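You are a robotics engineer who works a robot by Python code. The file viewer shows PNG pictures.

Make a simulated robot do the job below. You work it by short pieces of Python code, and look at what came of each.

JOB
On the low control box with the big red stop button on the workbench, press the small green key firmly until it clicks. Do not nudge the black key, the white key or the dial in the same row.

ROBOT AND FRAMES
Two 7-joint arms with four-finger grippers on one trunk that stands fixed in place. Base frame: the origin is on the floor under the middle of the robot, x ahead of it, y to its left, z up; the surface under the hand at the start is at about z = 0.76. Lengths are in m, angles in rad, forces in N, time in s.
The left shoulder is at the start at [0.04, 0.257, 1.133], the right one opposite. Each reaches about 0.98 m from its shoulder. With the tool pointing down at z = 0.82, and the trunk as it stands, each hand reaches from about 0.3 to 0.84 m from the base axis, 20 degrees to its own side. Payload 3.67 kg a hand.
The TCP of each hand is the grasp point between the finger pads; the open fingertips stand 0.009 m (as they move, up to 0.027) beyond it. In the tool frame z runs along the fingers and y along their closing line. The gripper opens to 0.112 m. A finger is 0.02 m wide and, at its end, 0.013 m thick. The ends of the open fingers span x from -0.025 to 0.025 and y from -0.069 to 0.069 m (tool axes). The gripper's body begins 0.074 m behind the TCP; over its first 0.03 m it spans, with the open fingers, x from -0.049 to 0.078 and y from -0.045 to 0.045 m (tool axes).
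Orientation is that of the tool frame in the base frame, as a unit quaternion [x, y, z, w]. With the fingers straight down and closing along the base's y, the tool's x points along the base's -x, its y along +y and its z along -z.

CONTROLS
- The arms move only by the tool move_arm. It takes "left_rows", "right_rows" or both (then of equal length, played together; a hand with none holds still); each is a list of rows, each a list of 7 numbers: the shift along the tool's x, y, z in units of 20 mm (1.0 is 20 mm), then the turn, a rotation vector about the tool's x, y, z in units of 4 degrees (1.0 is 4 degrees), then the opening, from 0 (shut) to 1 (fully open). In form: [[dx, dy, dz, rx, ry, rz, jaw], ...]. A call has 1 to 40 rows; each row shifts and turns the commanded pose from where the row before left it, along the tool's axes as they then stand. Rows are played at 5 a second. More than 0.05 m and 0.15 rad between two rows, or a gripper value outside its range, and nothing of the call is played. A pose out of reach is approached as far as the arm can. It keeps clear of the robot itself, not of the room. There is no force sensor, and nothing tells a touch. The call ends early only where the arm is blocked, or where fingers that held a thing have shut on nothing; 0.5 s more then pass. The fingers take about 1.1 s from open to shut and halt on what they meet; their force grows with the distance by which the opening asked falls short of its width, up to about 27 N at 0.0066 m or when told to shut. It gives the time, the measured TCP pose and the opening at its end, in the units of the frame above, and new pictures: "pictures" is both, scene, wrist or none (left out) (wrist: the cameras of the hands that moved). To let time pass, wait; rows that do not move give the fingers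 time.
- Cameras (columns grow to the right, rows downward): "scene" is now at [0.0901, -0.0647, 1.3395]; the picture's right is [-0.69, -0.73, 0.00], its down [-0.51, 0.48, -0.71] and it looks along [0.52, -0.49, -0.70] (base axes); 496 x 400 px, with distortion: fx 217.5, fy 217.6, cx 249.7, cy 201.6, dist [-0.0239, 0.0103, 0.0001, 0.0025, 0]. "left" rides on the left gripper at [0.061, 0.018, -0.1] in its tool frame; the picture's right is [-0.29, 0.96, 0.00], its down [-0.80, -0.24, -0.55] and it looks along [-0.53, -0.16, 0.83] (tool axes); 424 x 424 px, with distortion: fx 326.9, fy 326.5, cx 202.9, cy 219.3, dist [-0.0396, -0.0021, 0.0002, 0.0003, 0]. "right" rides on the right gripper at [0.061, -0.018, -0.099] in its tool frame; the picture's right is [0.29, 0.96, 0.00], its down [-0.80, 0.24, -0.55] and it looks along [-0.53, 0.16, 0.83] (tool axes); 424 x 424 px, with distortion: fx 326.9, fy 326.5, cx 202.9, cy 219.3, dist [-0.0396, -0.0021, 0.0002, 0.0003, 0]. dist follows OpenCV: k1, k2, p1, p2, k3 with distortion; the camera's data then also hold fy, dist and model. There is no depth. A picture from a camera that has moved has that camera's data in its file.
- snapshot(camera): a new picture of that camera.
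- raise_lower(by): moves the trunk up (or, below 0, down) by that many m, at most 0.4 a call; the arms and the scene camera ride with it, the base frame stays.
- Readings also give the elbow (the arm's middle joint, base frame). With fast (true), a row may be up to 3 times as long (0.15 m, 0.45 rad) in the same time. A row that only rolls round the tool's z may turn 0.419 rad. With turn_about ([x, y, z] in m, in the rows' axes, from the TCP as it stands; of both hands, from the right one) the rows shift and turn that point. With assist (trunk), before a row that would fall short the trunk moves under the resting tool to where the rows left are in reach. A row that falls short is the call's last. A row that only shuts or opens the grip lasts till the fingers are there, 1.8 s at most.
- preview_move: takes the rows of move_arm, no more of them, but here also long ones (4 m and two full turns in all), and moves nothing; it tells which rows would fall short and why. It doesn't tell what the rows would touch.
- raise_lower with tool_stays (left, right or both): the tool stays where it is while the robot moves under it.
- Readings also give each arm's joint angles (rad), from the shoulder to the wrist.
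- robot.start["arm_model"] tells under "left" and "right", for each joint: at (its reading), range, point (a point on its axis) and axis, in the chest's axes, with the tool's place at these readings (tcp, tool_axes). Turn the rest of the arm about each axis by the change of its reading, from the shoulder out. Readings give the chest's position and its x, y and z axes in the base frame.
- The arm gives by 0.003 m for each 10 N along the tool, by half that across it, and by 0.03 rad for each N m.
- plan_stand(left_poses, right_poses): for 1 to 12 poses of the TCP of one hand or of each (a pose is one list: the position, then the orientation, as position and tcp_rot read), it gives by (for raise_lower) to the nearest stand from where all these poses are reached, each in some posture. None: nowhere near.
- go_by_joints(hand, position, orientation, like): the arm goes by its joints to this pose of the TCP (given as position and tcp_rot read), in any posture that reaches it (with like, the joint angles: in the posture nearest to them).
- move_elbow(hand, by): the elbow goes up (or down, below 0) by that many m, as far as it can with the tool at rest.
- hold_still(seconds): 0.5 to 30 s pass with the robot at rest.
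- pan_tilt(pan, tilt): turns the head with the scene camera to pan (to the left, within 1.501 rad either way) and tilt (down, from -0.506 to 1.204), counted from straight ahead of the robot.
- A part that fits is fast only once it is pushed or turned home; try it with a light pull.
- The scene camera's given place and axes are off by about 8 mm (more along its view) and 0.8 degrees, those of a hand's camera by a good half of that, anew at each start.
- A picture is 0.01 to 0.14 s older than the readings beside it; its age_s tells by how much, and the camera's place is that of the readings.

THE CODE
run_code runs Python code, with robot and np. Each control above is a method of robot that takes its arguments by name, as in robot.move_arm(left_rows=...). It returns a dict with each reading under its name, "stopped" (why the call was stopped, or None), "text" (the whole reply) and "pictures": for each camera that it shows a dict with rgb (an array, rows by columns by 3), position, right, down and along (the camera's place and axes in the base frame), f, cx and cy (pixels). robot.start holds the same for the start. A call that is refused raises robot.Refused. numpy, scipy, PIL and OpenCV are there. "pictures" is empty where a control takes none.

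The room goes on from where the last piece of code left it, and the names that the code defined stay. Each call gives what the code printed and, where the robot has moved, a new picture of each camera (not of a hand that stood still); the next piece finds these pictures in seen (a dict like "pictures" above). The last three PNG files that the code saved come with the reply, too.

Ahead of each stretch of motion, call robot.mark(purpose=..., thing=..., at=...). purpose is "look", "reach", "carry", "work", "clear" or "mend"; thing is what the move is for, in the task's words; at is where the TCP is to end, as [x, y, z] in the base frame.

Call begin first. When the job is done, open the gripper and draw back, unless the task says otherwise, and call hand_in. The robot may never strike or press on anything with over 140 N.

Request:
begin()

```text
The code runs in /workdir/runs/start0.
clock: 0.0
left_position: [0.5051, -0.053, 1.1638]
left_tcp_rot: [0.0, 1.0, 0.0, 0.0]
left_gripper_width: 0.1118
left_joint angles: [1.866, 0.215, -1.304, 1.435, -1.316, 1.923, -1.836]
left_elbow: [0.3715, 0.3012, 1.2424]
right_position: [0.4037, -0.5497, 1.1707]
right_tcp_rot: [-0.001, 1.0, 0.0, 0.0]
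right_gripper_width: 0.1122
right_joint angles: [0.368, 1.845, 0.08, 1.754, 1.929, -1.955, 0.213]
right_elbow: [0.0339, -0.5928, 1.2328]
trunk travel left (down, up): [-0.253, 0.261]
chest position: [0.0051, -0.0037, 1.1317]
chest axes: [[1.0, 0.0002, -0.0039], [-0.0002, 1.0, 0.0023], [0.0039, -0.0023, 1.0]]
head pan, tilt: [-0.759, 0.773]
at 0 s; pictures: scene, right, left
```

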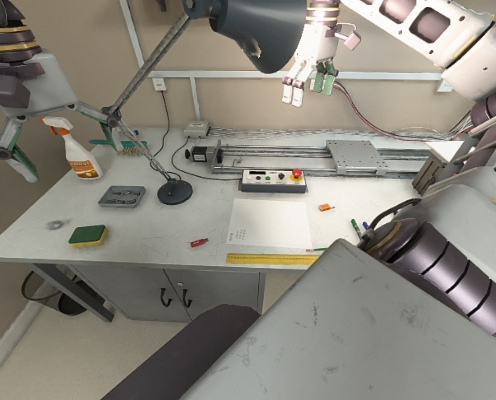

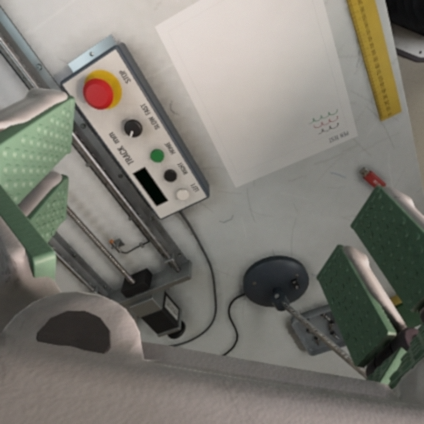

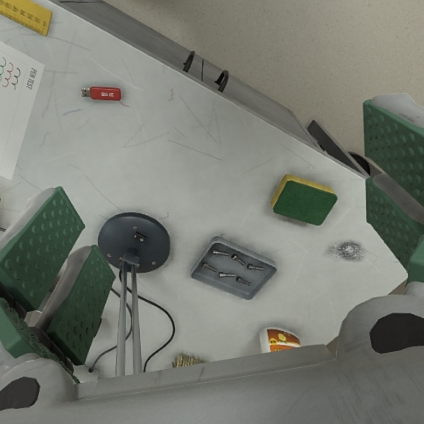

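```python
from PIL import Image
import cv2
S=robot.start
print(S.keys())
for k,p in S['pictures'].items():
    print(k,{a:(b if a!='rgb' else b.shape) for a,b in p.items()})
print(S['arm_model'])
def crop(p,box,s,name):
    im=Image.fromarray(p['rgb']).crop(box)
    im=im.resize((im.width*s,im.height*s),Image.LANCZOS); im.save(name)
crop(S['pictures']['scene'],(220,150,330,210),9,'a.png')
crop(S['pictures']['right'],(50,25,230,235),5,'b.png')
crop(S['pictures']['scene'],(0,0,496,400),2,'c.png')
```

```text
dict_keys(['stopped', 'text', 'clock', 'left_position', 'left_tcp_rot', 'left_gripper_width', 'left_joint angles', 'left_elbow', 'right_position', 'right_tcp_rot', 'right_gripper_width', 'right_joint angles', 'right_elbow', 'trunk travel left (down, up)', 'chest position', 'chest axes', 'head pan, tilt', 'pictures', 'arm_model'])
scene {'position': array([ 0.0901, -0.0647,  1.3395]), 'right': array([-0.6882, -0.7255,  0.001 ]), 'down': array([-0.509 ,  0.4819, -0.7132]), 'along': array([ 0.5169, -0.4913, -0.701 ]), 'f': 217.5, 'cx': 249.7, 'cy': 201.6, 'fy': 217.6, 'dist': array([-0.0239,  0.0103,  0.0001,  0.0025,  0.    ]), 'model': 'radial', 'age_s': 0.029, 'rgb': (400, 496, 3)}
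right {'position': array([ 0.3428, -0.5668,  1.271 ]), 'right': array([-2.887e-01,  9.574e-01,  7.000e-04]), 'down': array([0.7962, 0.2398, 0.5555]), 'along': array([ 0.5317,  0.1609, -0.8315]), 'f': 326.9, 'cx': 202.9, 'cy': 219.3, 'fy': 326.5, 'dist': array([-0.0396, -0.0021,  0.0002,  0.0003,  0.    ]), 'model': 'radial', 'age_s': 0.023, 'rgb': (424, 424, 3)}
left {'position': array([ 0.444 , -0.0343,  1.2628]), 'right': array([2.894e-01, 9.572e-01, 3.000e-04]), 'down': array([ 0.7973, -0.2412,  0.5532]), 'along': array([ 0.5297, -0.16  , -0.833 ]), 'f': 326.9, 'cx': 202.9, 'cy': 219.3, 'fy': 326.5, 'dist': array([-0.0396, -0.0021,  0.0002,  0.0003,  0.    ]), 'model': 'radial', 'age_s': 0.034, 'rgb': (424, 424, 3)}
{'left': {'at': [1.86541, 0.21433, -1.30463, 1.43518, -1.3158, 1.92283, -1.83591], 'range': [[-1.15192, 2.96706], [-0.40143, 2.56563], [-2.56563, 2.56563], [0.03491, 2.51327], [-2.86234, 2.86234], [-2.00713, 2.00713], [-3.00197, 3.00197]], 'point': [[0.0356, 0.1837, 0.0006], [0.0356, 0.2592, 0.0005], [0.1341, 0.2817, 0.0307], [0.3677, 0.3037, 0.1114], [0.4283, 0.1991, 0.164], [0.4946, -0.0467, 0.259], [0.495, -0.0469, 0.204]], 'axis': [[0.0, -1.0, 0.0023], [-0.294, 0.0022, 0.9558], [-0.9339, -0.2134, -0.2868], [0.3372, -0.2591, -0.9051], [-0.244, 0.9045, -0.3499], [0.9649, 0.2625, 0.0057], [-0.0069, 0.0036, 1.0]], 'slides': [False, False, False, False, False, False, False], 'tcp': [0.4961, -0.0475, 0.0375], 'tool_axes': [[-1.0, -0.0005, -0.0069], [-0.0005, 1.0, -0.0036], [0.0069, -0.0036, -1.0]]}, 'right': {'at': [0.36757, 1.84446, 0.08063, 1.75406, 1.92929, -1.95529, 0.21241], 'range': [[-1.15192, 2.96706], [-0.40143, 2.56563], [-2.56563, 2.56563], [0.03491, 2.51327], [-2.86234, 2.86234], [-2.00713, 2.00713], [-3.00197, 3.00197]], 'point': [[0.0356, -0.1784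, 0.0015], [0.0356, -0.2539, 0.0017], [0.0253, -0.3553, 0.0284], [0.0303, -0.5913, 0.105], [0.148, -0.5965, 0.1643], [0.3934, -0.5428, 0.2677], [0.3938, -0.543, 0.2127]], 'axis': [[0.0, -1.0, 0.0023], [-0.9318, -0.0008, -0.363], [-0.0981, -0.9622, 0.2541], [-0.4234, 0.2714, 0.8643], [0.9034, 0.1977, 0.3805], [0.2119, -0.9773, 0.0048], [0.0067, -0.0034, -1.0]], 'slides': [False, False, False, False, False, False, False], 'tcp': [0.3949, -0.5436, 0.0462], 'tool_axes': [[-1.0, -0.0011, -0.0067], [-0.001, 1.0, -0.0035], [0.0067, -0.0034, -1.0]]}}
at 0 s; pictures: a.png, b.png, c.png
```

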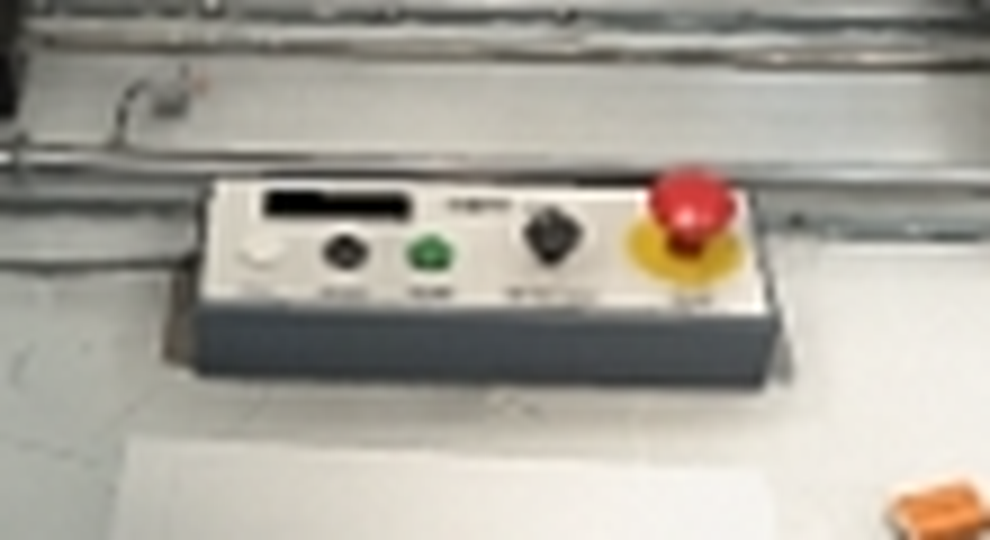

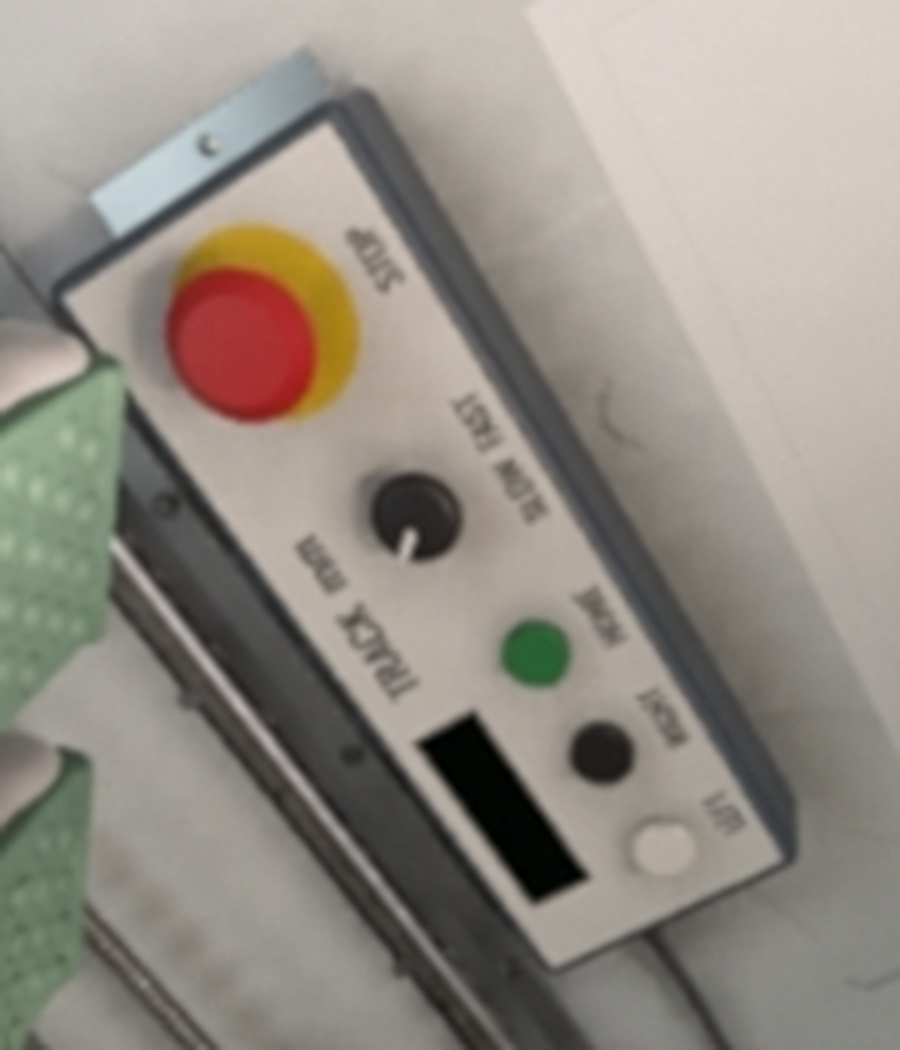

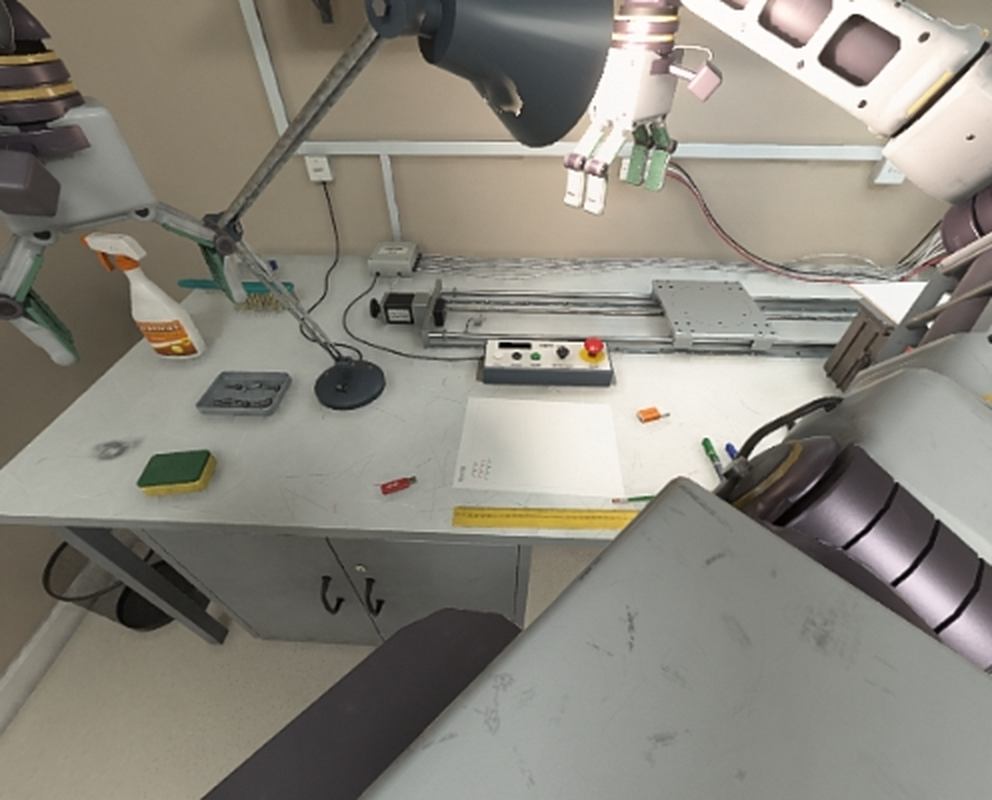

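```python
from scipy.spatial.transform import Rotation as R
def ray(p,uv):
    K=np.array([[p['f'],0,p['cx']],[0,p['fy'],p['cy']],[0,0,1]])
    n=cv2.undistortPoints(np.array([[uv]],float),K,np.array(p['dist']))[0,0]
    d=n[0]*p['right']+n[1]*p['down']+p['along']
    return np.array(p['position']),d/np.linalg.norm(d)
def tri(*rs):
    A=np.zeros((3,3));b=np.zeros(3)
    for o,d in rs:
        M=np.eye(3)-np.outer(d,d);A+=M;b+=M@o
    x=np.linalg.solve(A,b)
    return x,[np.linalg.norm(np.cross(x-o,d)) for o,d in rs]
def onz(p,uv,z):
    o,d=ray(p,uv);return o+d*(z-o[2])/d[2]
def proj(p,X):
    v=np.array(X)-p['position'];c=np.array([v@p['right'],v@p['down'],v@p['along']])
    K=np.array([[p['f'],0,p['cx']],[0,p['fy'],p['cy']],[0,0,1]])
    return cv2.projectPoints(c[None],np.zeros(3),np.zeros(3),K,np.array(p['dist']))[0].ravel()
np.set_printoptions(precision=4,suppress=True)
P0=S['pictures'];sc=P0['scene'];rc=P0['right'];lc=P0['left']
fs=lambda x,y:(220+x/9-.5,150+y/9-.5)
fr=lambda x,y:(50+x/5-.5,25+y/5-.5)
for n,a,b in [('green',(430,250),(536,653)),('black',(345,249),(602,753)),('white',(262,247),(664,849)),('dial',(552,229),(414,519)),('stop',(692,198),(238,343)),('c_fl',(200,303),(785,857)),('c_fr',(775,314),(331,121)),('c_bl',(216,180),(555,968)),('c_br',(745,188),(62,298)),('disp',(338,204),(502,806))]:
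    print(n,*tri(ray(sc,fs(*a)),ray(rc,fr(*b))))
print('paper corner',tri(ray(sc,fs(130,438)),ray(rc,(235,187))))
print('usb',tri(ray(sc,(199,243)),ray(lc,(103,94))))
print('lampbase',tri(ray(sc,(175,191)),ray(lc,(134,241)),ray(rc,(276,281))))
crop(sc,(260,0,380,120),8,'a.png')
crop(sc,(0,40,140,200),6,'b.png')
crop(rc,(0,0,424,424),2,'c.png')
```

```text
green [ 0.5399 -0.5799  0.8095] [np.float64(0.00657121114807386), np.float64(0.006571211148073806)]
black [ 0.5658 -0.5531  0.8103] [np.float64(0.006789123387854584), np.float64(0.006789123387854708)]
white [ 0.591  -0.5264  0.8124] [np.float64(0.007595693451135556), np.float64(0.007595693451135499)]
dial [ 0.5071 -0.6216  0.8168] [np.float64(0.006609195295036191), np.float64(0.006609195295036032)]
stop [ 0.4715 -0.6735  0.825 ] [np.float64(0.005547875639805681), np.float64(0.005547875639805662)]
c_fl [ 0.5874 -0.4871  0.8049] [np.float64(0.007021639636759542), np.float64(0.007021639636759625)]
c_fr [ 0.4157 -0.6641  0.798 ] [np.float64(0.006374538235335153), np.float64(0.006374538235335113)]
c_bl [ 0.6472 -0.5496  0.8082] [np.float64(0.008583179935321043), np.float64(0.008583179935320989)]
c_br [ 0.48   -0.7287  0.7982] [np.float64(0.00666778569074665), np.float64(0.006667785690746738)]
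disp [ 0.5958 -0.579   0.8052] [np.float64(0.006703827151948627), np.float64(0.006703827151948818)]
paper corner (array([ 0.5787, -0.4374,  0.7633]), [np.float64(0.006928736443006821), np.float64(0.006928736443006667)])
usb (array([ 0.512 , -0.2257,  0.7281]), [np.float64(0.006338369411141397), np.float64(0.006338369411141306)])
lampbase (array([ 0.7665, -0.2799,  0.7673]), [np.float64(0.013625288903521195), np.float64(0.010046773694812244), np.float64(0.005160487868755663)])
at 0 s; pictures: a.png, b.png, c.png
```

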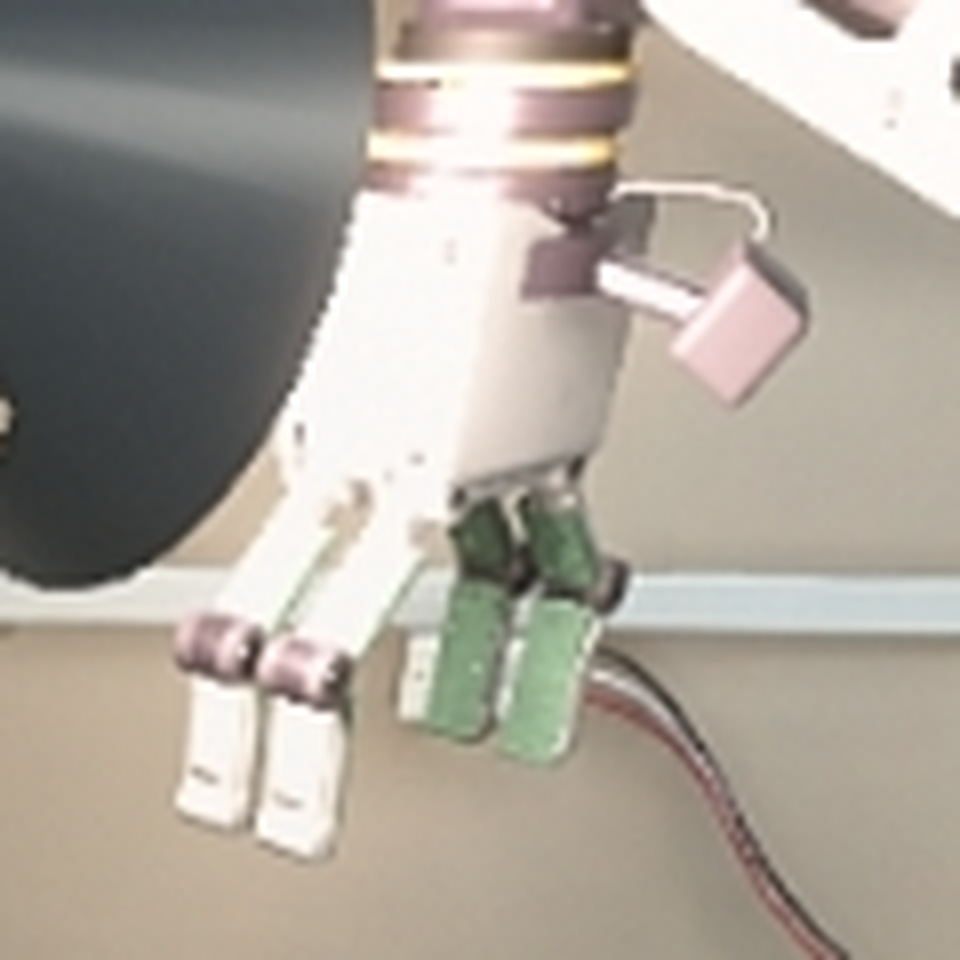

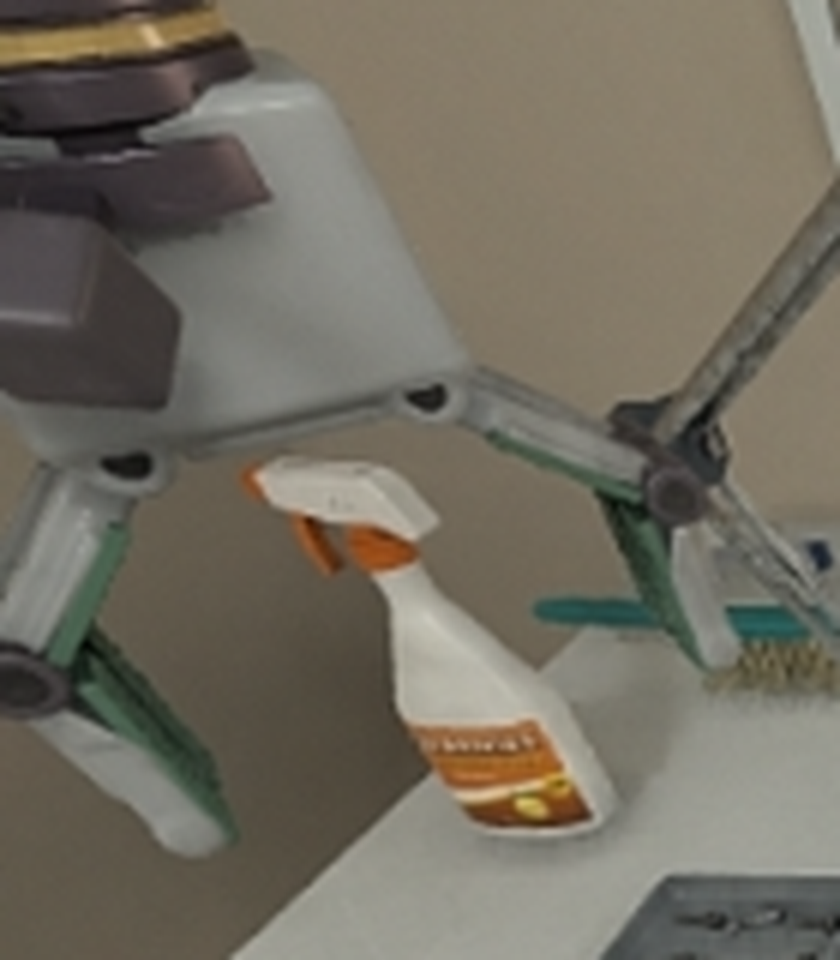

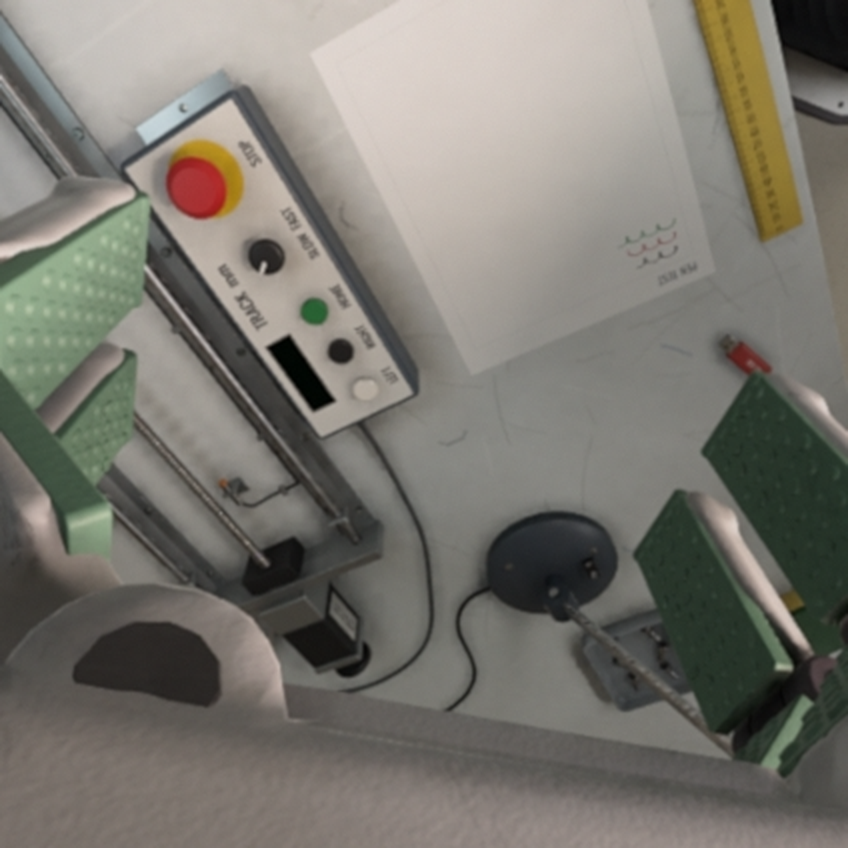

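```python
def plane(p,a,b):
    o,d1=ray(p,a);_,d2=ray(p,b);n=np.cross(d1,d2);n/=np.linalg.norm(n);return n,n@o
def hit(r,pl):
    o,d=r;n,c=pl;return o+d*(c-n@o)/(n@d)
pl=plane(lc,(129,265),(129,372)); pr=plane(rc,(283,302),(368,375))
for uv in [(170,179),(140,146),(113,116)]:
    print(uv,hit(ray(sc,uv),pl),hit(ray(sc,uv),pr))
for uv in [(190,12),(215,12),(270,73),(305,20),(260,20)]:
    o,d=ray(sc,uv)
    print(uv,[o+d*t for t in (0.3,0.4,0.5,0.6)])
print(proj(sc,S['right_position']),proj(sc,S['left_position']))
crop(sc,(80,0,380,200),4,'a.png')
crop(lc,(0,0,424,424),2,'b.png')
```

```text
(170, 179) [ 0.8494 -0.3174  0.7617] [ 0.7589 -0.2873  0.8305]
(140, 146) [ 0.7556 -0.2283  0.9948] [ 0.6877 -0.2116  1.0299]
(113, 116) [ 0.7072 -0.1819  1.1174] [ 0.6488 -0.1708  1.1385]
(190, 12) [array([ 0.3453, -0.2217,  1.324 ]), array([ 0.4303, -0.274 ,  1.3188]), array([ 0.5154, -0.3263,  1.3136]), array([ 0.6004, -0.3787,  1.3084])]
(215, 12) [array([ 0.331 , -0.2428,  1.3236]), array([ 0.4113, -0.3022,  1.3183]), array([ 0.4915, -0.3616,  1.313 ]), array([ 0.5718, -0.421 ,  1.3078])]
(270, 73) [array([ 0.2843, -0.282 ,  1.2685]), array([ 0.3491, -0.3545,  1.2448]), array([ 0.4138, -0.4269,  1.2211]), array([ 0.4786, -0.4993,  1.1974])]
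(305, 20) [array([ 0.2636, -0.3084,  1.3173]), array([ 0.3214, -0.3897,  1.3099]), array([ 0.3792, -0.4709,  1.3025]), array([ 0.4371, -0.5522,  1.2951])]
(260, 20) [array([ 0.2997, -0.2781,  1.3169]), array([ 0.3696, -0.3493,  1.3094]), array([ 0.4394, -0.4204,  1.3019]), array([ 0.5093, -0.4916,  1.2943])]
[306.5316  87.7687] [ 60.6781 149.8968]
at 0 s; pictures: a.png, b.png
```

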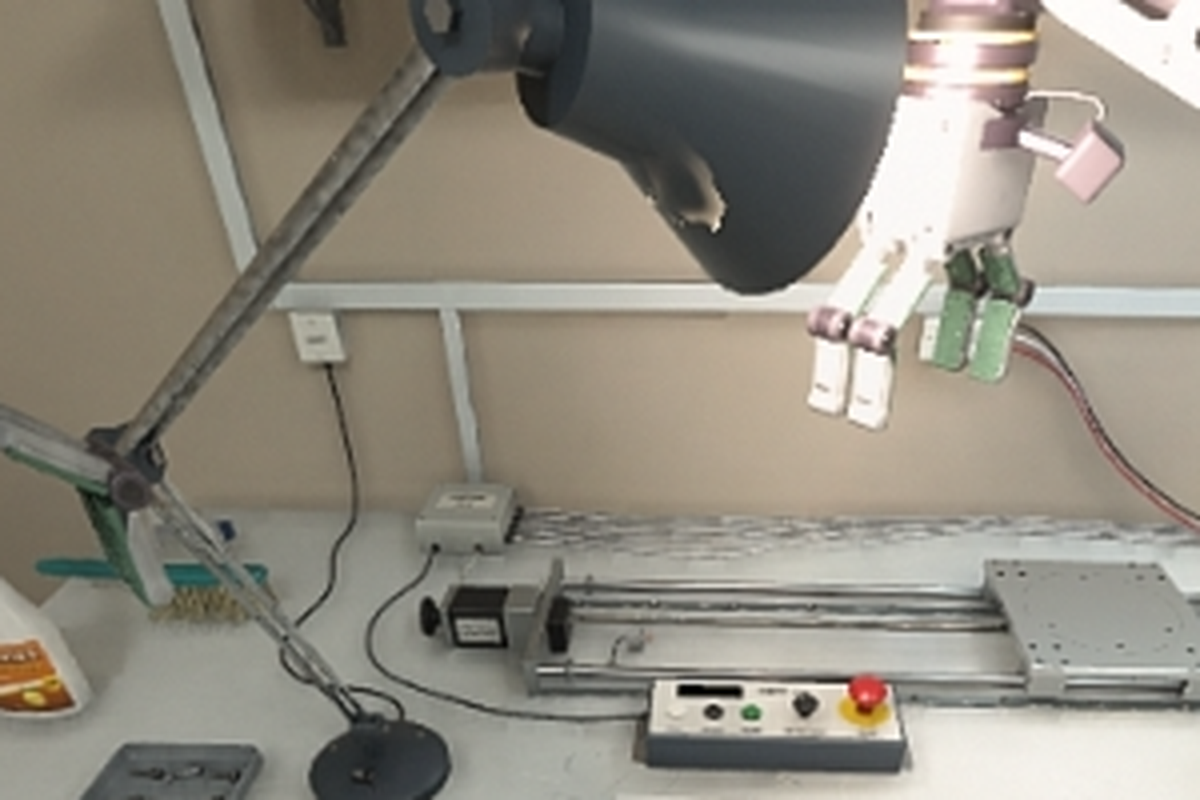

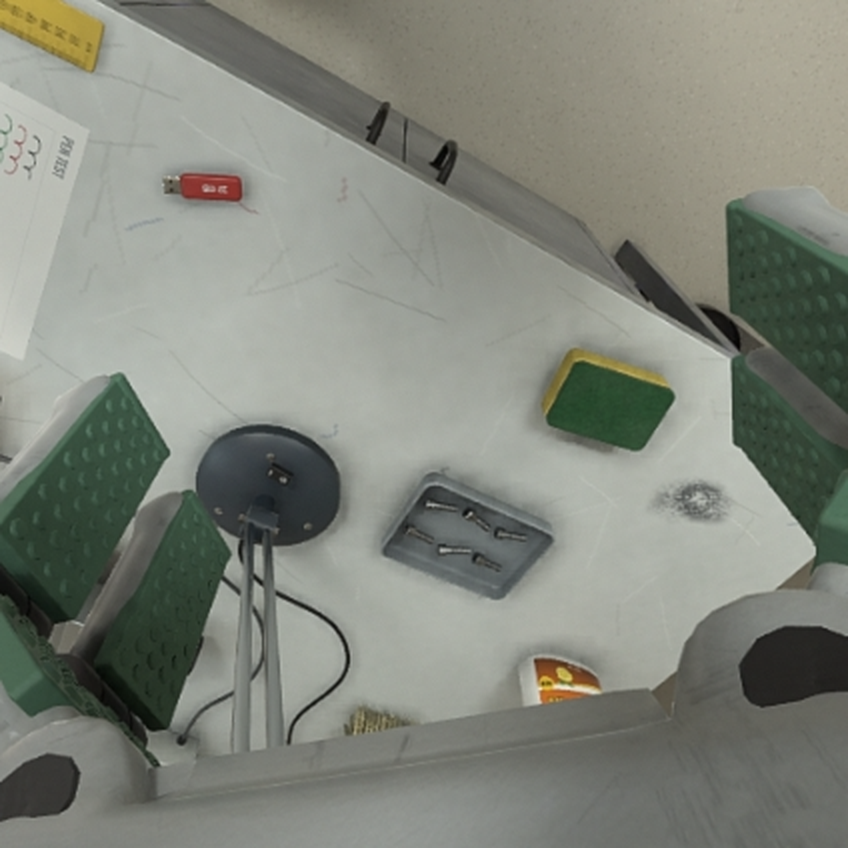

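```python
from scipy.spatial.transform import Slerp
g=onz(rc,fr(536,653),0.805);w=onz(rc,fr(664,849),0.805);b=onz(rc,fr(602,753),0.805)
u=onz(rc,fr(785,857),0.80)-onz(rc,fr(331,121),0.80);u/=np.linalg.norm(u);n=np.array([u[1],-u[0],0])
print(g,b,w,u,n)
tl=np.radians(18)
zt=np.array([0,0,-1])*np.cos(tl)+n*np.sin(tl);yt=u;xt=np.cross(yt,zt)
RT=R.from_matrix(np.c_[xt,yt,zt]);print(RT.as_matrix(),RT.as_quat())
tip=np.array([0.021,0,0.026])
def rows_to(p0,r0,p1,r1,N,j0,j1,smooth=True,jn=None):
    sl=Slerp([0,1],R.concatenate([r0,r1]));rows=[];p=np.array(p0,float);r=r0
    for i in range(1,N+1):
        t=i/N;s=(0.5-0.5*np.cos(np.pi*t)) if smooth else t
        pn=np.array(p0)+(np.array(p1)-p0)*s;rn=sl(s)
        rows.append([*(r.inv().apply(pn-p)/0.02),*((r.inv()*rn).as_rotvec()/np.radians(4)),j0+(j1-j0)*min(1,i/(jn or N))])
        p,r=pn,rn
    return [[float(x) for x in q] for q in rows]
p0=np.array(S['right_position']);r0=R.from_quat(S['right_tcp_rot'])
hover=g+[0,0,0.07]-RT.apply(tip);print(hover)
rows=rows_to(p0,r0,hover,RT,14,1,0,jn=10)
print(robot.preview_move(right_rows=rows))
print(robot.preview_move(right_rows=rows+rows_to(hover,RT,hover-[0,0,0.085],RT,4,0,0)))
print(robot.plan_stand(right_poses=[[*hover,*RT.as_quat()],[*(hover-[0,0,0.085]),*RT.as_quat()]]))
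AM=S['arm_model']['right']
def fk(q,rd=S):
    Rm=np.eye(3);t=np.zeros(3);pts=[]
    for i in range(7):
        a=np.array(AM['axis'][i]);a=a/np.linalg.norm(a);c=np.array(AM['point'][i])
        pts.append(Rm@c+t)
        Ri=R.from_rotvec(a*(q[i]-AM['at'][i])).as_matrix()
        t=Rm@(c-Ri@c)+t;Rm=Rm@Ri
    C=np.array(rd['chest axes']).T;o=np.array(rd['chest position'])
    return C@(Rm@AM['tcp']+t)+o,R.from_matrix(C@Rm@np.array(AM['tool_axes']).T),[C@x+o for x in pts]
def ik(q,p,r):
    q=np.array(q,float)
    for _ in range(20):
        a,bb,_=fk(q);e=np.r_[p-a,(r*bb.inv()).as_rotvec()]
        J=np.zeros((6,7))
        for i in range(7):
            q2=q.copy();q2[i]+=1e-5;a2,b2,_=fk(q2);J[:,i]=np.r_[a2-a,(b2*bb.inv()).as_rotvec()]/1e-5
        q+=np.linalg.pinv(J)@e
    return q
q=np.array(S['right_joint angles']);p=p0.copy();r=r0
for row in rows:
    p=p+r.apply(np.array(row[:3])*.02);r=r*R.from_rotvec(np.array(row[3:6])*np.radians(4));q=ik(q,p,r);pts=fk(q)[2];print(q,pts[3],pts[5])
```

```text
[ 0.5486 -0.5777  0.805 ] [ 0.5756 -0.5506  0.805 ] [ 0.6034 -0.523   0.805 ] [0.7045 0.7097 0.    ] [ 0.7097 -0.7045  0.    ]
[[-0.675   0.7045  0.2193]
 [ 0.67    0.7097 -0.2177]
 [-0.309  -0.     -0.9511]] [ 0.3763  0.9132 -0.0596  0.1446]
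[ 0.5571 -0.5861  0.9062]
{'stopped': None, 'text': 'every row is in reach', 'every row is in reach': '', 'pictures': {}}
{'stopped': None, 'text': 'every row is in reach', 'every row is in reach': '', 'pictures': {}}
{'stopped': None, 'text': 'by: 0.0', 'by': 0.0, 'pictures': {}}
[ 0.3525  1.8401  0.0763  1.7495  1.9179 -1.9382  0.2137] [ 0.038  -0.5957  1.2338] [ 0.4048 -0.5498  1.3889]
[ 0.3576  1.8268  0.0577  1.7579  1.8959 -1.9159  0.2423] [ 0.0393 -0.5971  1.229 ] [ 0.408  -0.5501  1.3791]
[ 0.3645  1.8066  0.0276  1.7702  1.8604 -1.8796  0.2882] [ 0.0415 -0.5991  1.2217] [ 0.4134 -0.5504  1.3632]
[ 0.3695  1.7824 -0.0112  1.7837  1.8138 -1.8298  0.3494] [ 0.0445 -0.6012  1.2129] [ 0.4206 -0.5505  1.342 ]
[ 0.3633  1.758  -0.0501  1.7955  1.7595 -1.7674  0.4235] [ 0.0484 -0.6032  1.2038] [ 0.4294 -0.5503  1.3164]
[ 0.3305  1.7333 -0.0709  1.8029  1.6988 -1.6972  0.5086] [ 0.0537 -0.6048  1.1948] [ 0.4397 -0.5496  1.2877]
[ 0.2504  1.7038 -0.0463  1.8034  1.6299 -1.6286  0.602 ] [ 0.061  -0.6061  1.1844] [ 0.4509 -0.5484  1.2571]
[ 0.09    1.6922  0.0463  1.796   1.5728 -1.5481  0.699 ] [ 0.0691 -0.6062  1.1794] [ 0.4627 -0.5467  1.2263]
[-0.0817  1.737   0.1175  1.7811  1.5607 -1.4282  0.7974] [ 0.0779 -0.6035  1.1917] [ 0.4744 -0.5447  1.1968]
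[-0.2217  1.793   0.159   1.7609  1.5597 -1.314   0.8926] [ 0.0902 -0.5992  1.2061] [ 0.4854 -0.5426  1.1702]
[-0.3346  1.8411  0.1908  1.7387  1.5572 -1.224   0.9768] [ 0.1036 -0.5946  1.2164] [ 0.4949 -0.5407  1.1479]
[-0.4174  1.8778  0.2136  1.7186  1.5543 -1.1602  1.0429] [ 0.1155 -0.5905  1.2229] [ 0.5022 -0.5392  1.131 ]
[-0.4678  1.9008  0.2273  1.7048  1.552  -1.1224  1.0849] [ 0.1235 -0.5877  1.2262] [ 0.5069 -0.5382  1.1204]
[-0.4847  1.9087  0.2318  1.6998  1.5511 -1.11    1.0994] [ 0.1263 -0.5867  1.2272] [ 0.5085 -0.5379  1.1169]
at 0 s; pictures: scene
```

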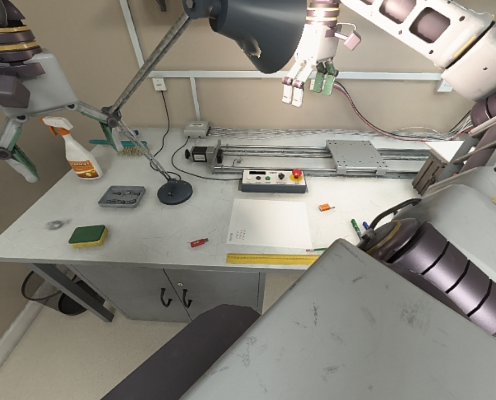

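```python
robot.mark(purpose="reach",thing="small green key",at=[float(x) for x in hover])
m1=robot.move_arm(right_rows=rows,pictures="both")
print(m1['text'])
P1=m1['pictures']
crop(P1['right'],(0,0,424,424),2,'a.png')
crop(P1['scene'],(220,90,330,200),8,'b.png')
print(proj(P1['right'],g),proj(P1['right'],hover+RT.apply(tip)))
```

```text
clock: 3.8
left_position: [0.5051, -0.053, 1.1638]
left_tcp_rot: [0.0, 1.0, 0.0, -0.001]
left_gripper_width: 0.1118
left_joint angles: [1.866, 0.215, -1.304, 1.435, -1.314, 1.925, -1.834]
left_elbow: [0.3715, 0.3012, 1.2424]
right_position: [0.5574, -0.584, 0.9065]
right_tcp_rot: [0.376, 0.914, -0.057, 0.143]
right_gripper_width: 0.0
right_joint angles: [-0.426, 1.939, 0.162, 1.717, 1.583, -1.087, 1.103]
right_elbow: [0.1253, -0.581, 1.2407]
right joints allow a turn about the tool's z of: [1.92, -4.014]
trunk travel left (down, up): [-0.253, 0.261]
chest position: [0.0046, -0.0034, 1.1317]
chest axes: [[1.0, 0.0, -0.0044], [0.0, 1.0, 0.0023], [0.0044, -0.0023, 1.0]]
head pan, tilt: [-0.759, 0.773]
[220.6321  57.3616] [212.0148 135.2432]
at 4 s; pictures: scene, right, a.png, b.png
```

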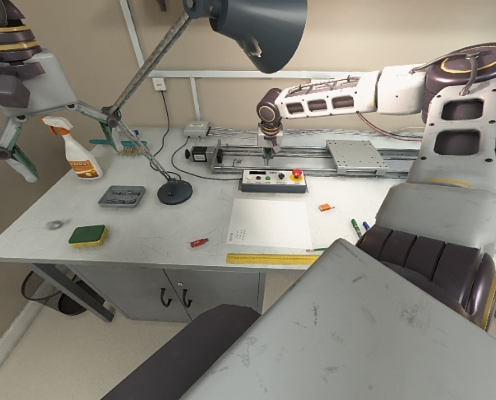

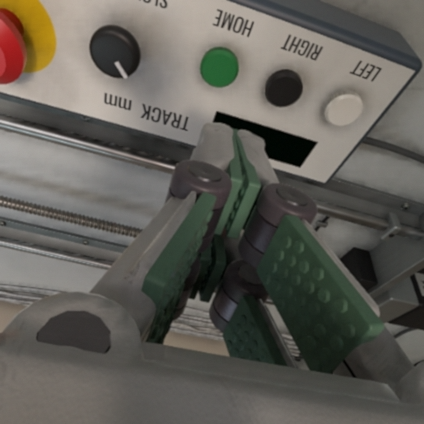

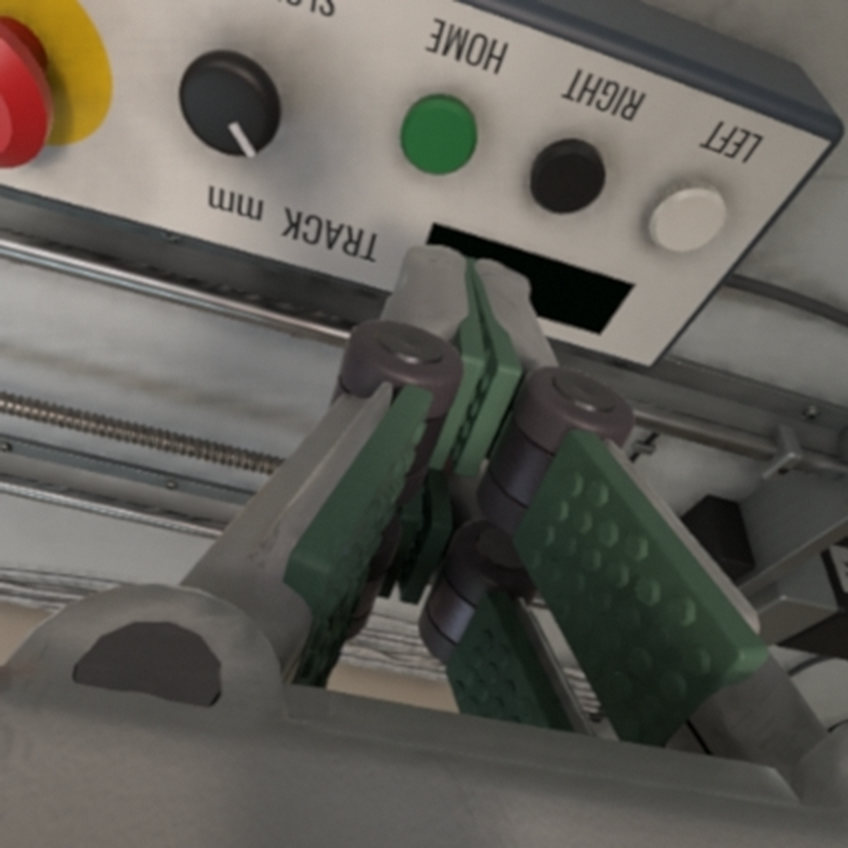

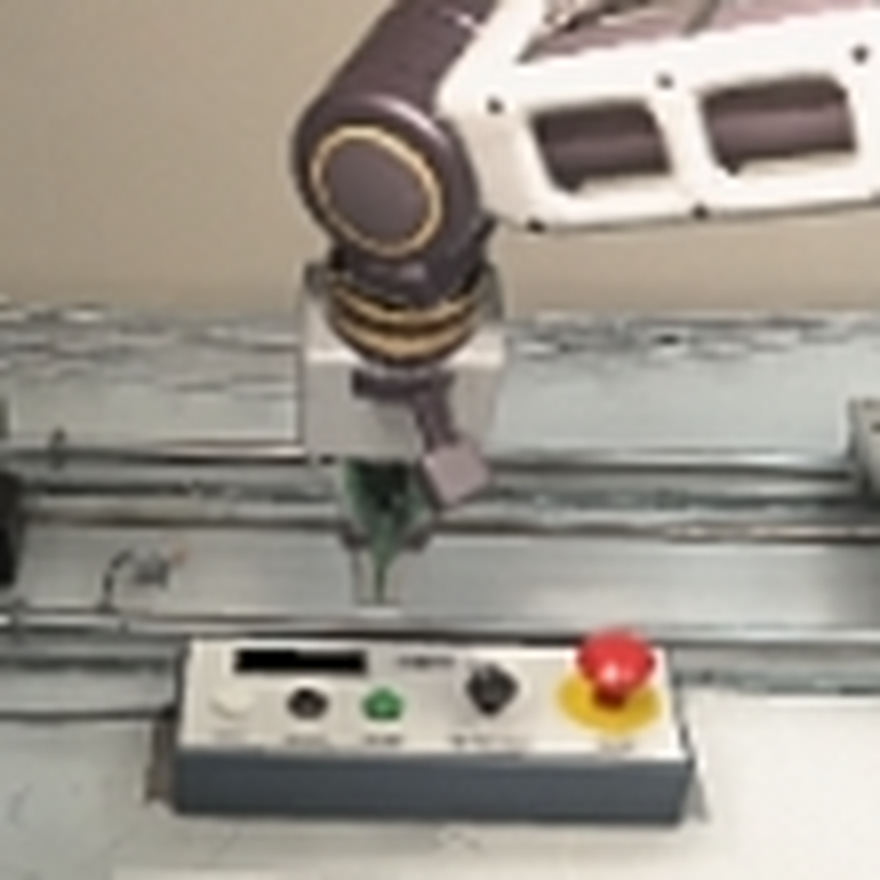

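```python
from PIL import ImageDraw
def gcrop(p,box,s,name,step=10,gain=1.0):
    a=np.clip(p['rgb'].astype(float)*gain,0,255).astype(np.uint8)
    im=Image.fromarray(a).crop(box);im=im.resize((im.width*s,im.height*s),Image.BICUBIC);d=ImageDraw.Draw(im)
    for x in range((box[0]//step+1)*step,box[2],step):
        d.text(((x-box[0]+.5)*s,0),str(x),fill=(255,255,0))
        for y in range((box[1]//step+1)*step,box[3],step):
            X,Y=(x-box[0]+.5)*s,(y-box[1]+.5)*s;d.ellipse((X-1,Y-1,X+1,Y+1),fill=(255,0,0))
    for y in range((box[1]//step+1)*step,box[3],step): d.text((0,(y-box[1]+.5)*s),str(y),fill=(255,255,0))
    im.save(name)
gcrop(P1['right'],(170,35,310,215),7,'a.png',gain=1.4)
gcrop(rc,(0,80,110,290),6,'b.png')
gcrop(rc,(300,170,424,390),6,'c.png',gain=1.6)
```

```text
at 4 s; pictures: a.png, b.png, c.png
```

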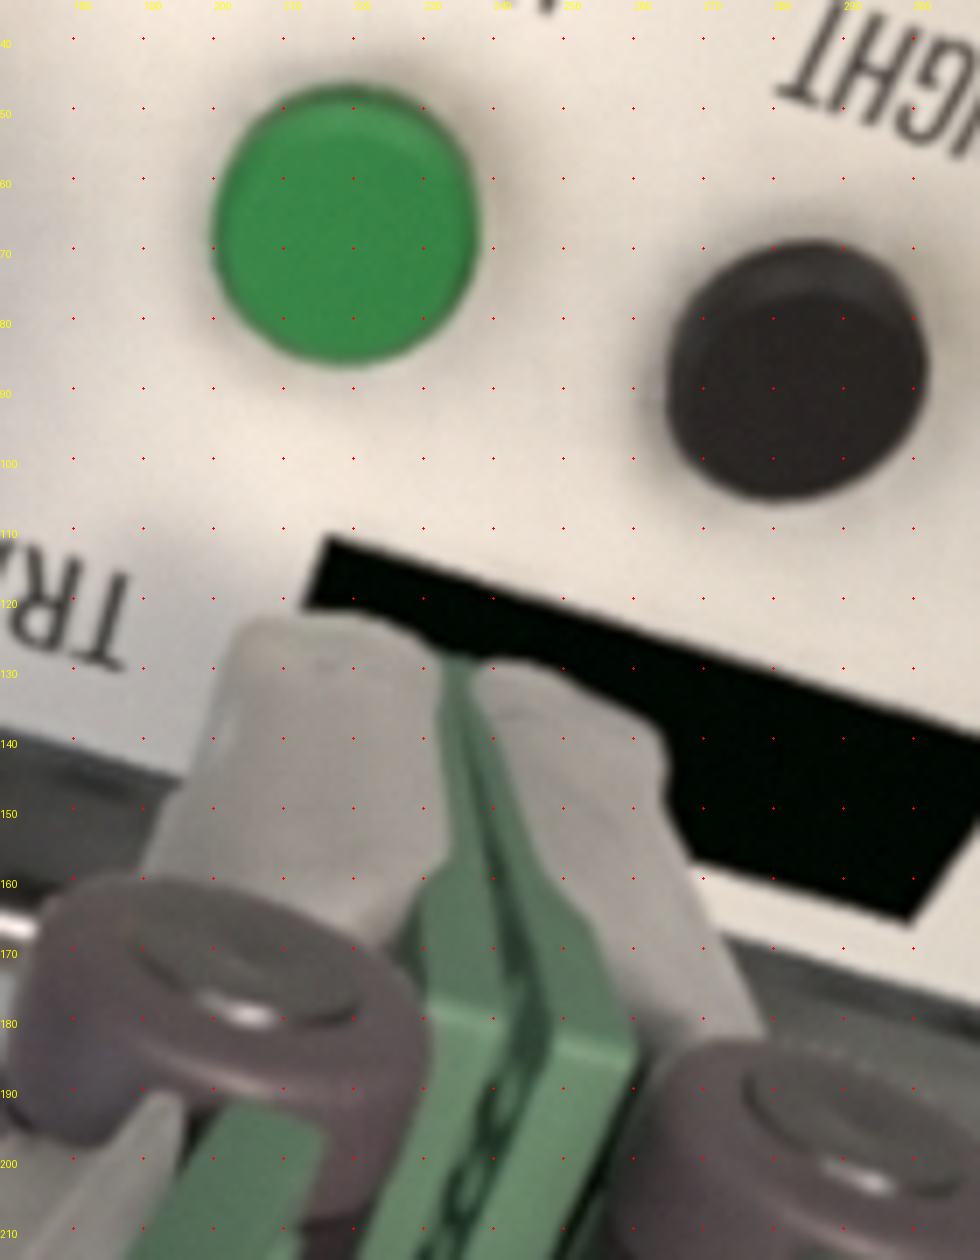

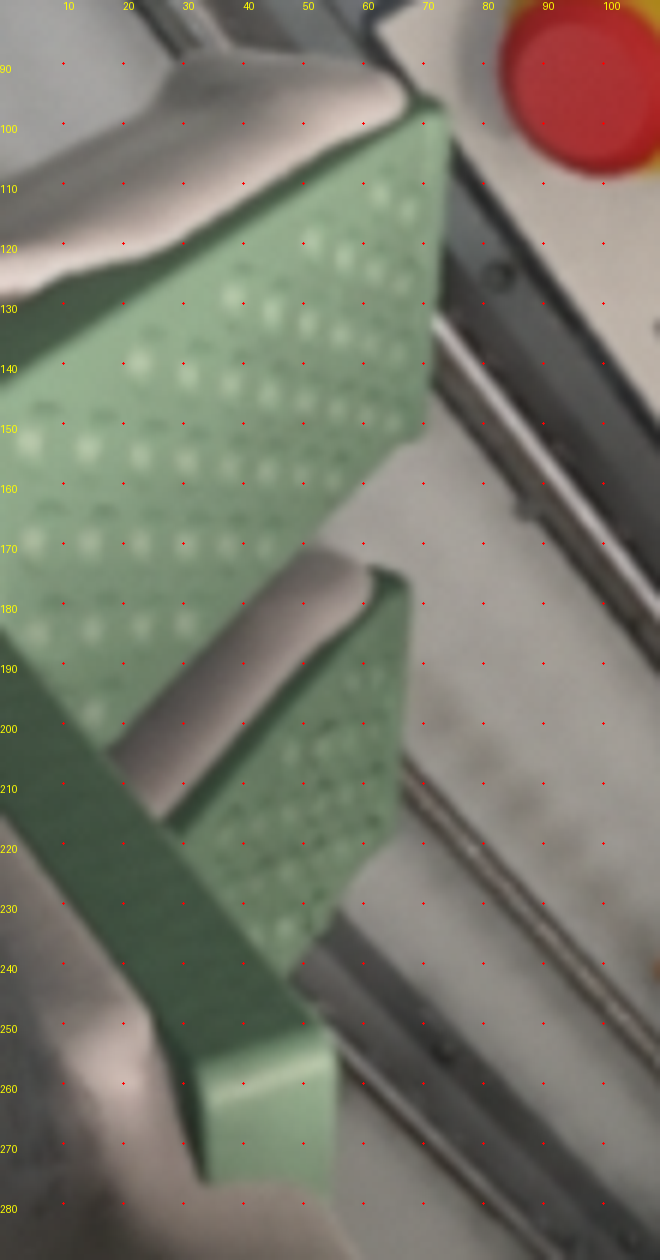

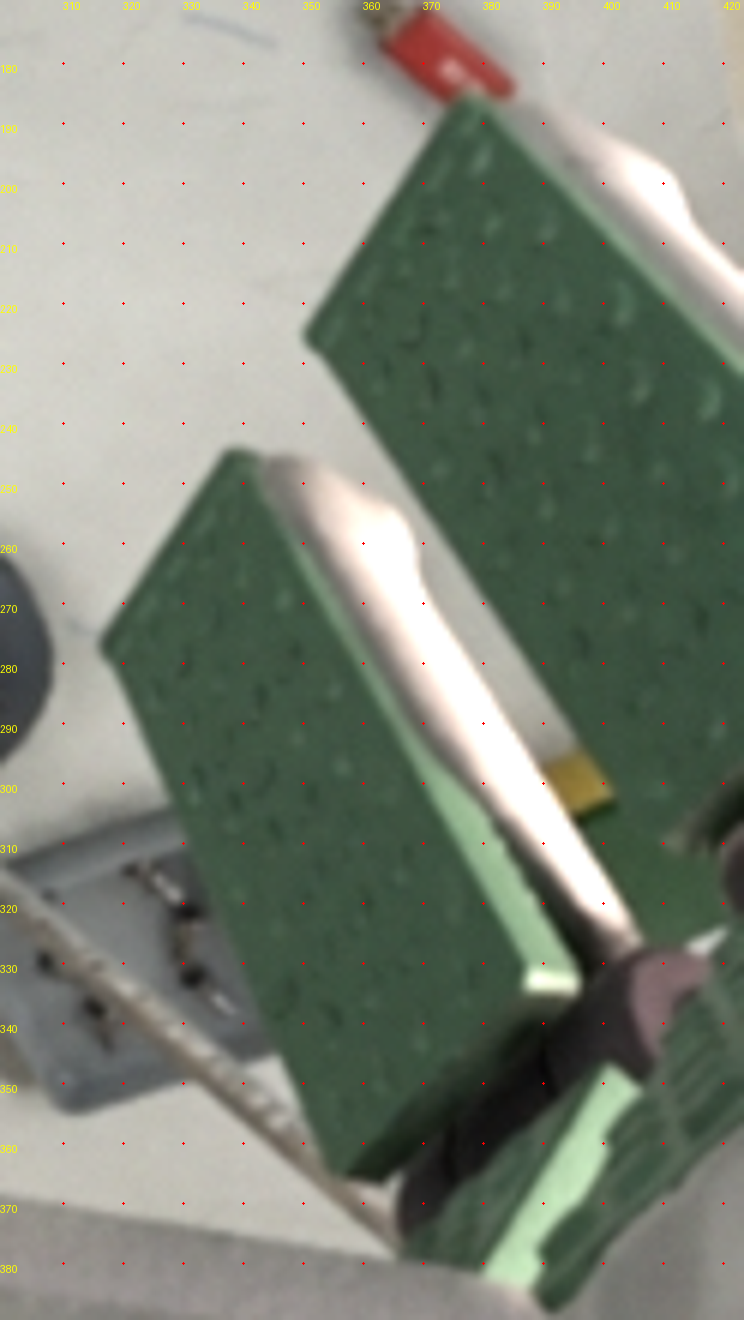

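```python
from scipy.optimize import least_squares
def projN(p,X):
    v=np.array(X)-p['position'];c=np.c_[v@p['right'],v@p['down'],v@p['along']]
    K=np.array([[p['f'],0,p['cx']],[0,p['fy'],p['cy']],[0,0,1]])
    return cv2.projectPoints(c,np.zeros(3),np.zeros(3),K,np.array(p['dist']))[0].reshape(-1,2)
r1c=P1['right']
man=[('green',fr(535,655),(219,69.8),fs(430,250)),('black',fr(602,754),(282.5,91.3),fs(345,249)),('white',fr(664,850),(343.5,109.5),fs(262,247)),
('d1',fr(474,710),(216.2,110.7),None),('d2',fr(589,877),(317.3,142),None),('d3',fr(535,904),(299.8,166.7),None),('cfl',fr(785,857),(415,69.5),fs(200,303)),('cbl',fr(555,968),(325,182),fs(216,180)),('dial',fr(413,521),(113.5,53),fs(552,226))]
for nme,a,bb,c in man: print(nme,*tri(ray(rc,a),ray(r1c,bb)))
def pose(m): return np.array(m['right_position']),R.from_quat(m['right_tcp_rot'])
def corr(p,m,x):
    pp,rr=pose(m);q=dict(p);q['position']=p['position']+rr.apply(x[:3]);D=R.from_rotvec(rr.apply(x[3:6]))
    for k in('right','down','along'):q[k]=D.apply(p[k])
    return q
def corrs(p,x):
    q=dict(p);q['position']=p['position']+x[:3];D=R.from_rotvec(x[3:6])
    for k in('right','down','along'):q[k]=D.apply(p[k])
    return q
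fo=np.array([(74.5,96.5),(70.5,151),(68,175),(65.5,217),(377,184),(349.5,225.5),(337.5,244),(315.5,277)])
def res(x,extra=[]):
    c0=corr(rc,S,x[:6]);c1=corr(r1c,m1,x[:6]);s=corrs(sc,x[6:12]);xo,xi,yo,zo,zc=x[12:17];X=x[17:].reshape(-1,3)
    r=[x[:3]/.005,x[3:6]/.008,x[6:9]/.008,x[9:12]/.014,[(xo-.025)/.0007,(xi-.005)/.001,(yo-.056)/.0007,(zo-.009)/.001,(zc-.026)/.004]]
    F=np.array([[a,sy*yo,zo] for sy in(-1,1) for a in(xo,xi,-xi,-xo)]);pp,rr=pose(S)
    r.append(((projN(c0,pp+rr.apply(F))-fo)/1.0).ravel())
    pp,rr=pose(m1);T=pp+rr.apply([xo,0,zc]);r.append((proj(c1,T)-[235,128])/1.0)
    r.append((proj(corrs(P1['scene'],x[6:12]),T)-[220+379/8-.5,90+603/8-.5])/0.7)
    for (nme,a,bb,c),Xi in zip(man,X):
        r.append((proj(c0,Xi)-a)/.6);r.append((proj(c1,Xi)-bb)/1.0)
        if c: r.append((proj(s,Xi)-c)/.7)
        for (p,m,obs) in extra:
            if nme in obs: r.append((proj(corr(p,m,x[:6]),Xi)-obs[nme])/1.0)
    return np.concatenate(r)
x0=np.r_[np.zeros(12),.025,.005,.056,.009,.026,np.concatenate([tri(ray(rc,a),ray(r1c,bb))[0] for _,a,bb,c in man])]
o=least_squares(res,x0,x_scale=.001);xs=o.x;sd=np.sqrt(np.diag(np.linalg.inv(o.jac.T@o.jac)))
print(o.cost,xs[:6],xs[6:12],xs[12:17]);print(xs[17:].reshape(-1,3));print(sd[:20]);print(np.round(o.fun,1))
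```

```text
green [ 0.547  -0.5779  0.8166] [np.float64(0.002539550159265955), np.float64(0.002539550159265941)]
black [ 0.5604 -0.551   0.8399] [np.float64(0.0018448199028579674), np.float64(0.001844819902858169)]
white [ 0.5837 -0.5268  0.8404] [np.float64(0.0006148063781071041), np.float64(0.0006148063781072712)]
d1 [ 0.5695 -0.5914  0.815 ] [np.float64(0.0016883375051570373), np.float64(0.0016883375051570282)]
d2 [ 0.6088 -0.5446  0.8257] [np.float64(0.00045594597711456973), np.float64(0.0004559459771146781)]
d3 [ 0.624  -0.559   0.8247] [np.float64(0.00027738928492041605), np.float64(0.00027738928492035305)]
cfl [ 0.5893 -0.4885  0.8184] [np.float64(0.002376312373945473), np.float64(0.002376312373945513)]
cbl [ 0.6494 -0.5478  0.8192] [np.float64(0.00043912111328517025), np.float64(0.0004391211132853258)]
dial [ 0.5144 -0.6197  0.8214] [np.float64(0.0018406345786351197), np.float64(0.0018406345786352357)]
5.865801111628897 [-0.0007 -0.0059  0.0003  0.0036  0.0002  0.0008] [ 0.002   0.0017  0.0026 -0.0029 -0.0085  0.0056] [0.0246 0.0049 0.0558 0.009  0.0271]
[[ 0.5483 -0.5856  0.8093]
 [ 0.5742 -0.5588  0.8109]
 [ 0.6008 -0.5313  0.8101]
 [ 0.5724 -0.5998  0.8056]
 [ 0.6225 -0.5512  0.8033]
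 [ 0.6345 -0.5666  0.8081]
 [ 0.5965 -0.4918  0.8033]
 [ 0.659  -0.5548  0.8052]
 [ 0.5124 -0.6262  0.8208]]
[0.0006 0.0006 0.0014 0.0027 0.0016 0.0023 0.0068 0.007  0.0069 0.0091
 0.009  0.0094 0.0003 0.0002 0.0006 0.0009 0.0015 0.0018 0.0012 0.004 ]
[-0.1 -1.2  0.1  0.4  0.   0.1  0.3  0.2  0.3 -0.2 -0.6  0.4 -0.5 -0.1
 -0.2  0.   0.3  0.2 -0.4 -0.4  0.   0.1  0.2 -0.6  0.6 -0.6  0.4  0.
 -0.1 -0.1 -0.2  0.2 -0.6  0.9  0.  -0.6  0.5 -0.3  0.4 -0.  -0.3  0.2
 -0.  -0.6  0.7  0.1 -0.6  0.3 -0.4 -0.  -0.4  0.1  0.2 -0.2  0.   0.1
 -0.4  0.1  0.2  0.4  0.5 -0.4 -0.1  0.   0.  -0.  -0.  -0.   0.4 -0.1
 -0.2  0.1 -0.1 -0.  -0.4  0.1  0.1 -0.5 -0.2  0.7 -0.8  0.1  0.6  0.6
  0.1]
at 4 s; pictures: none, as the robot has not moved
```

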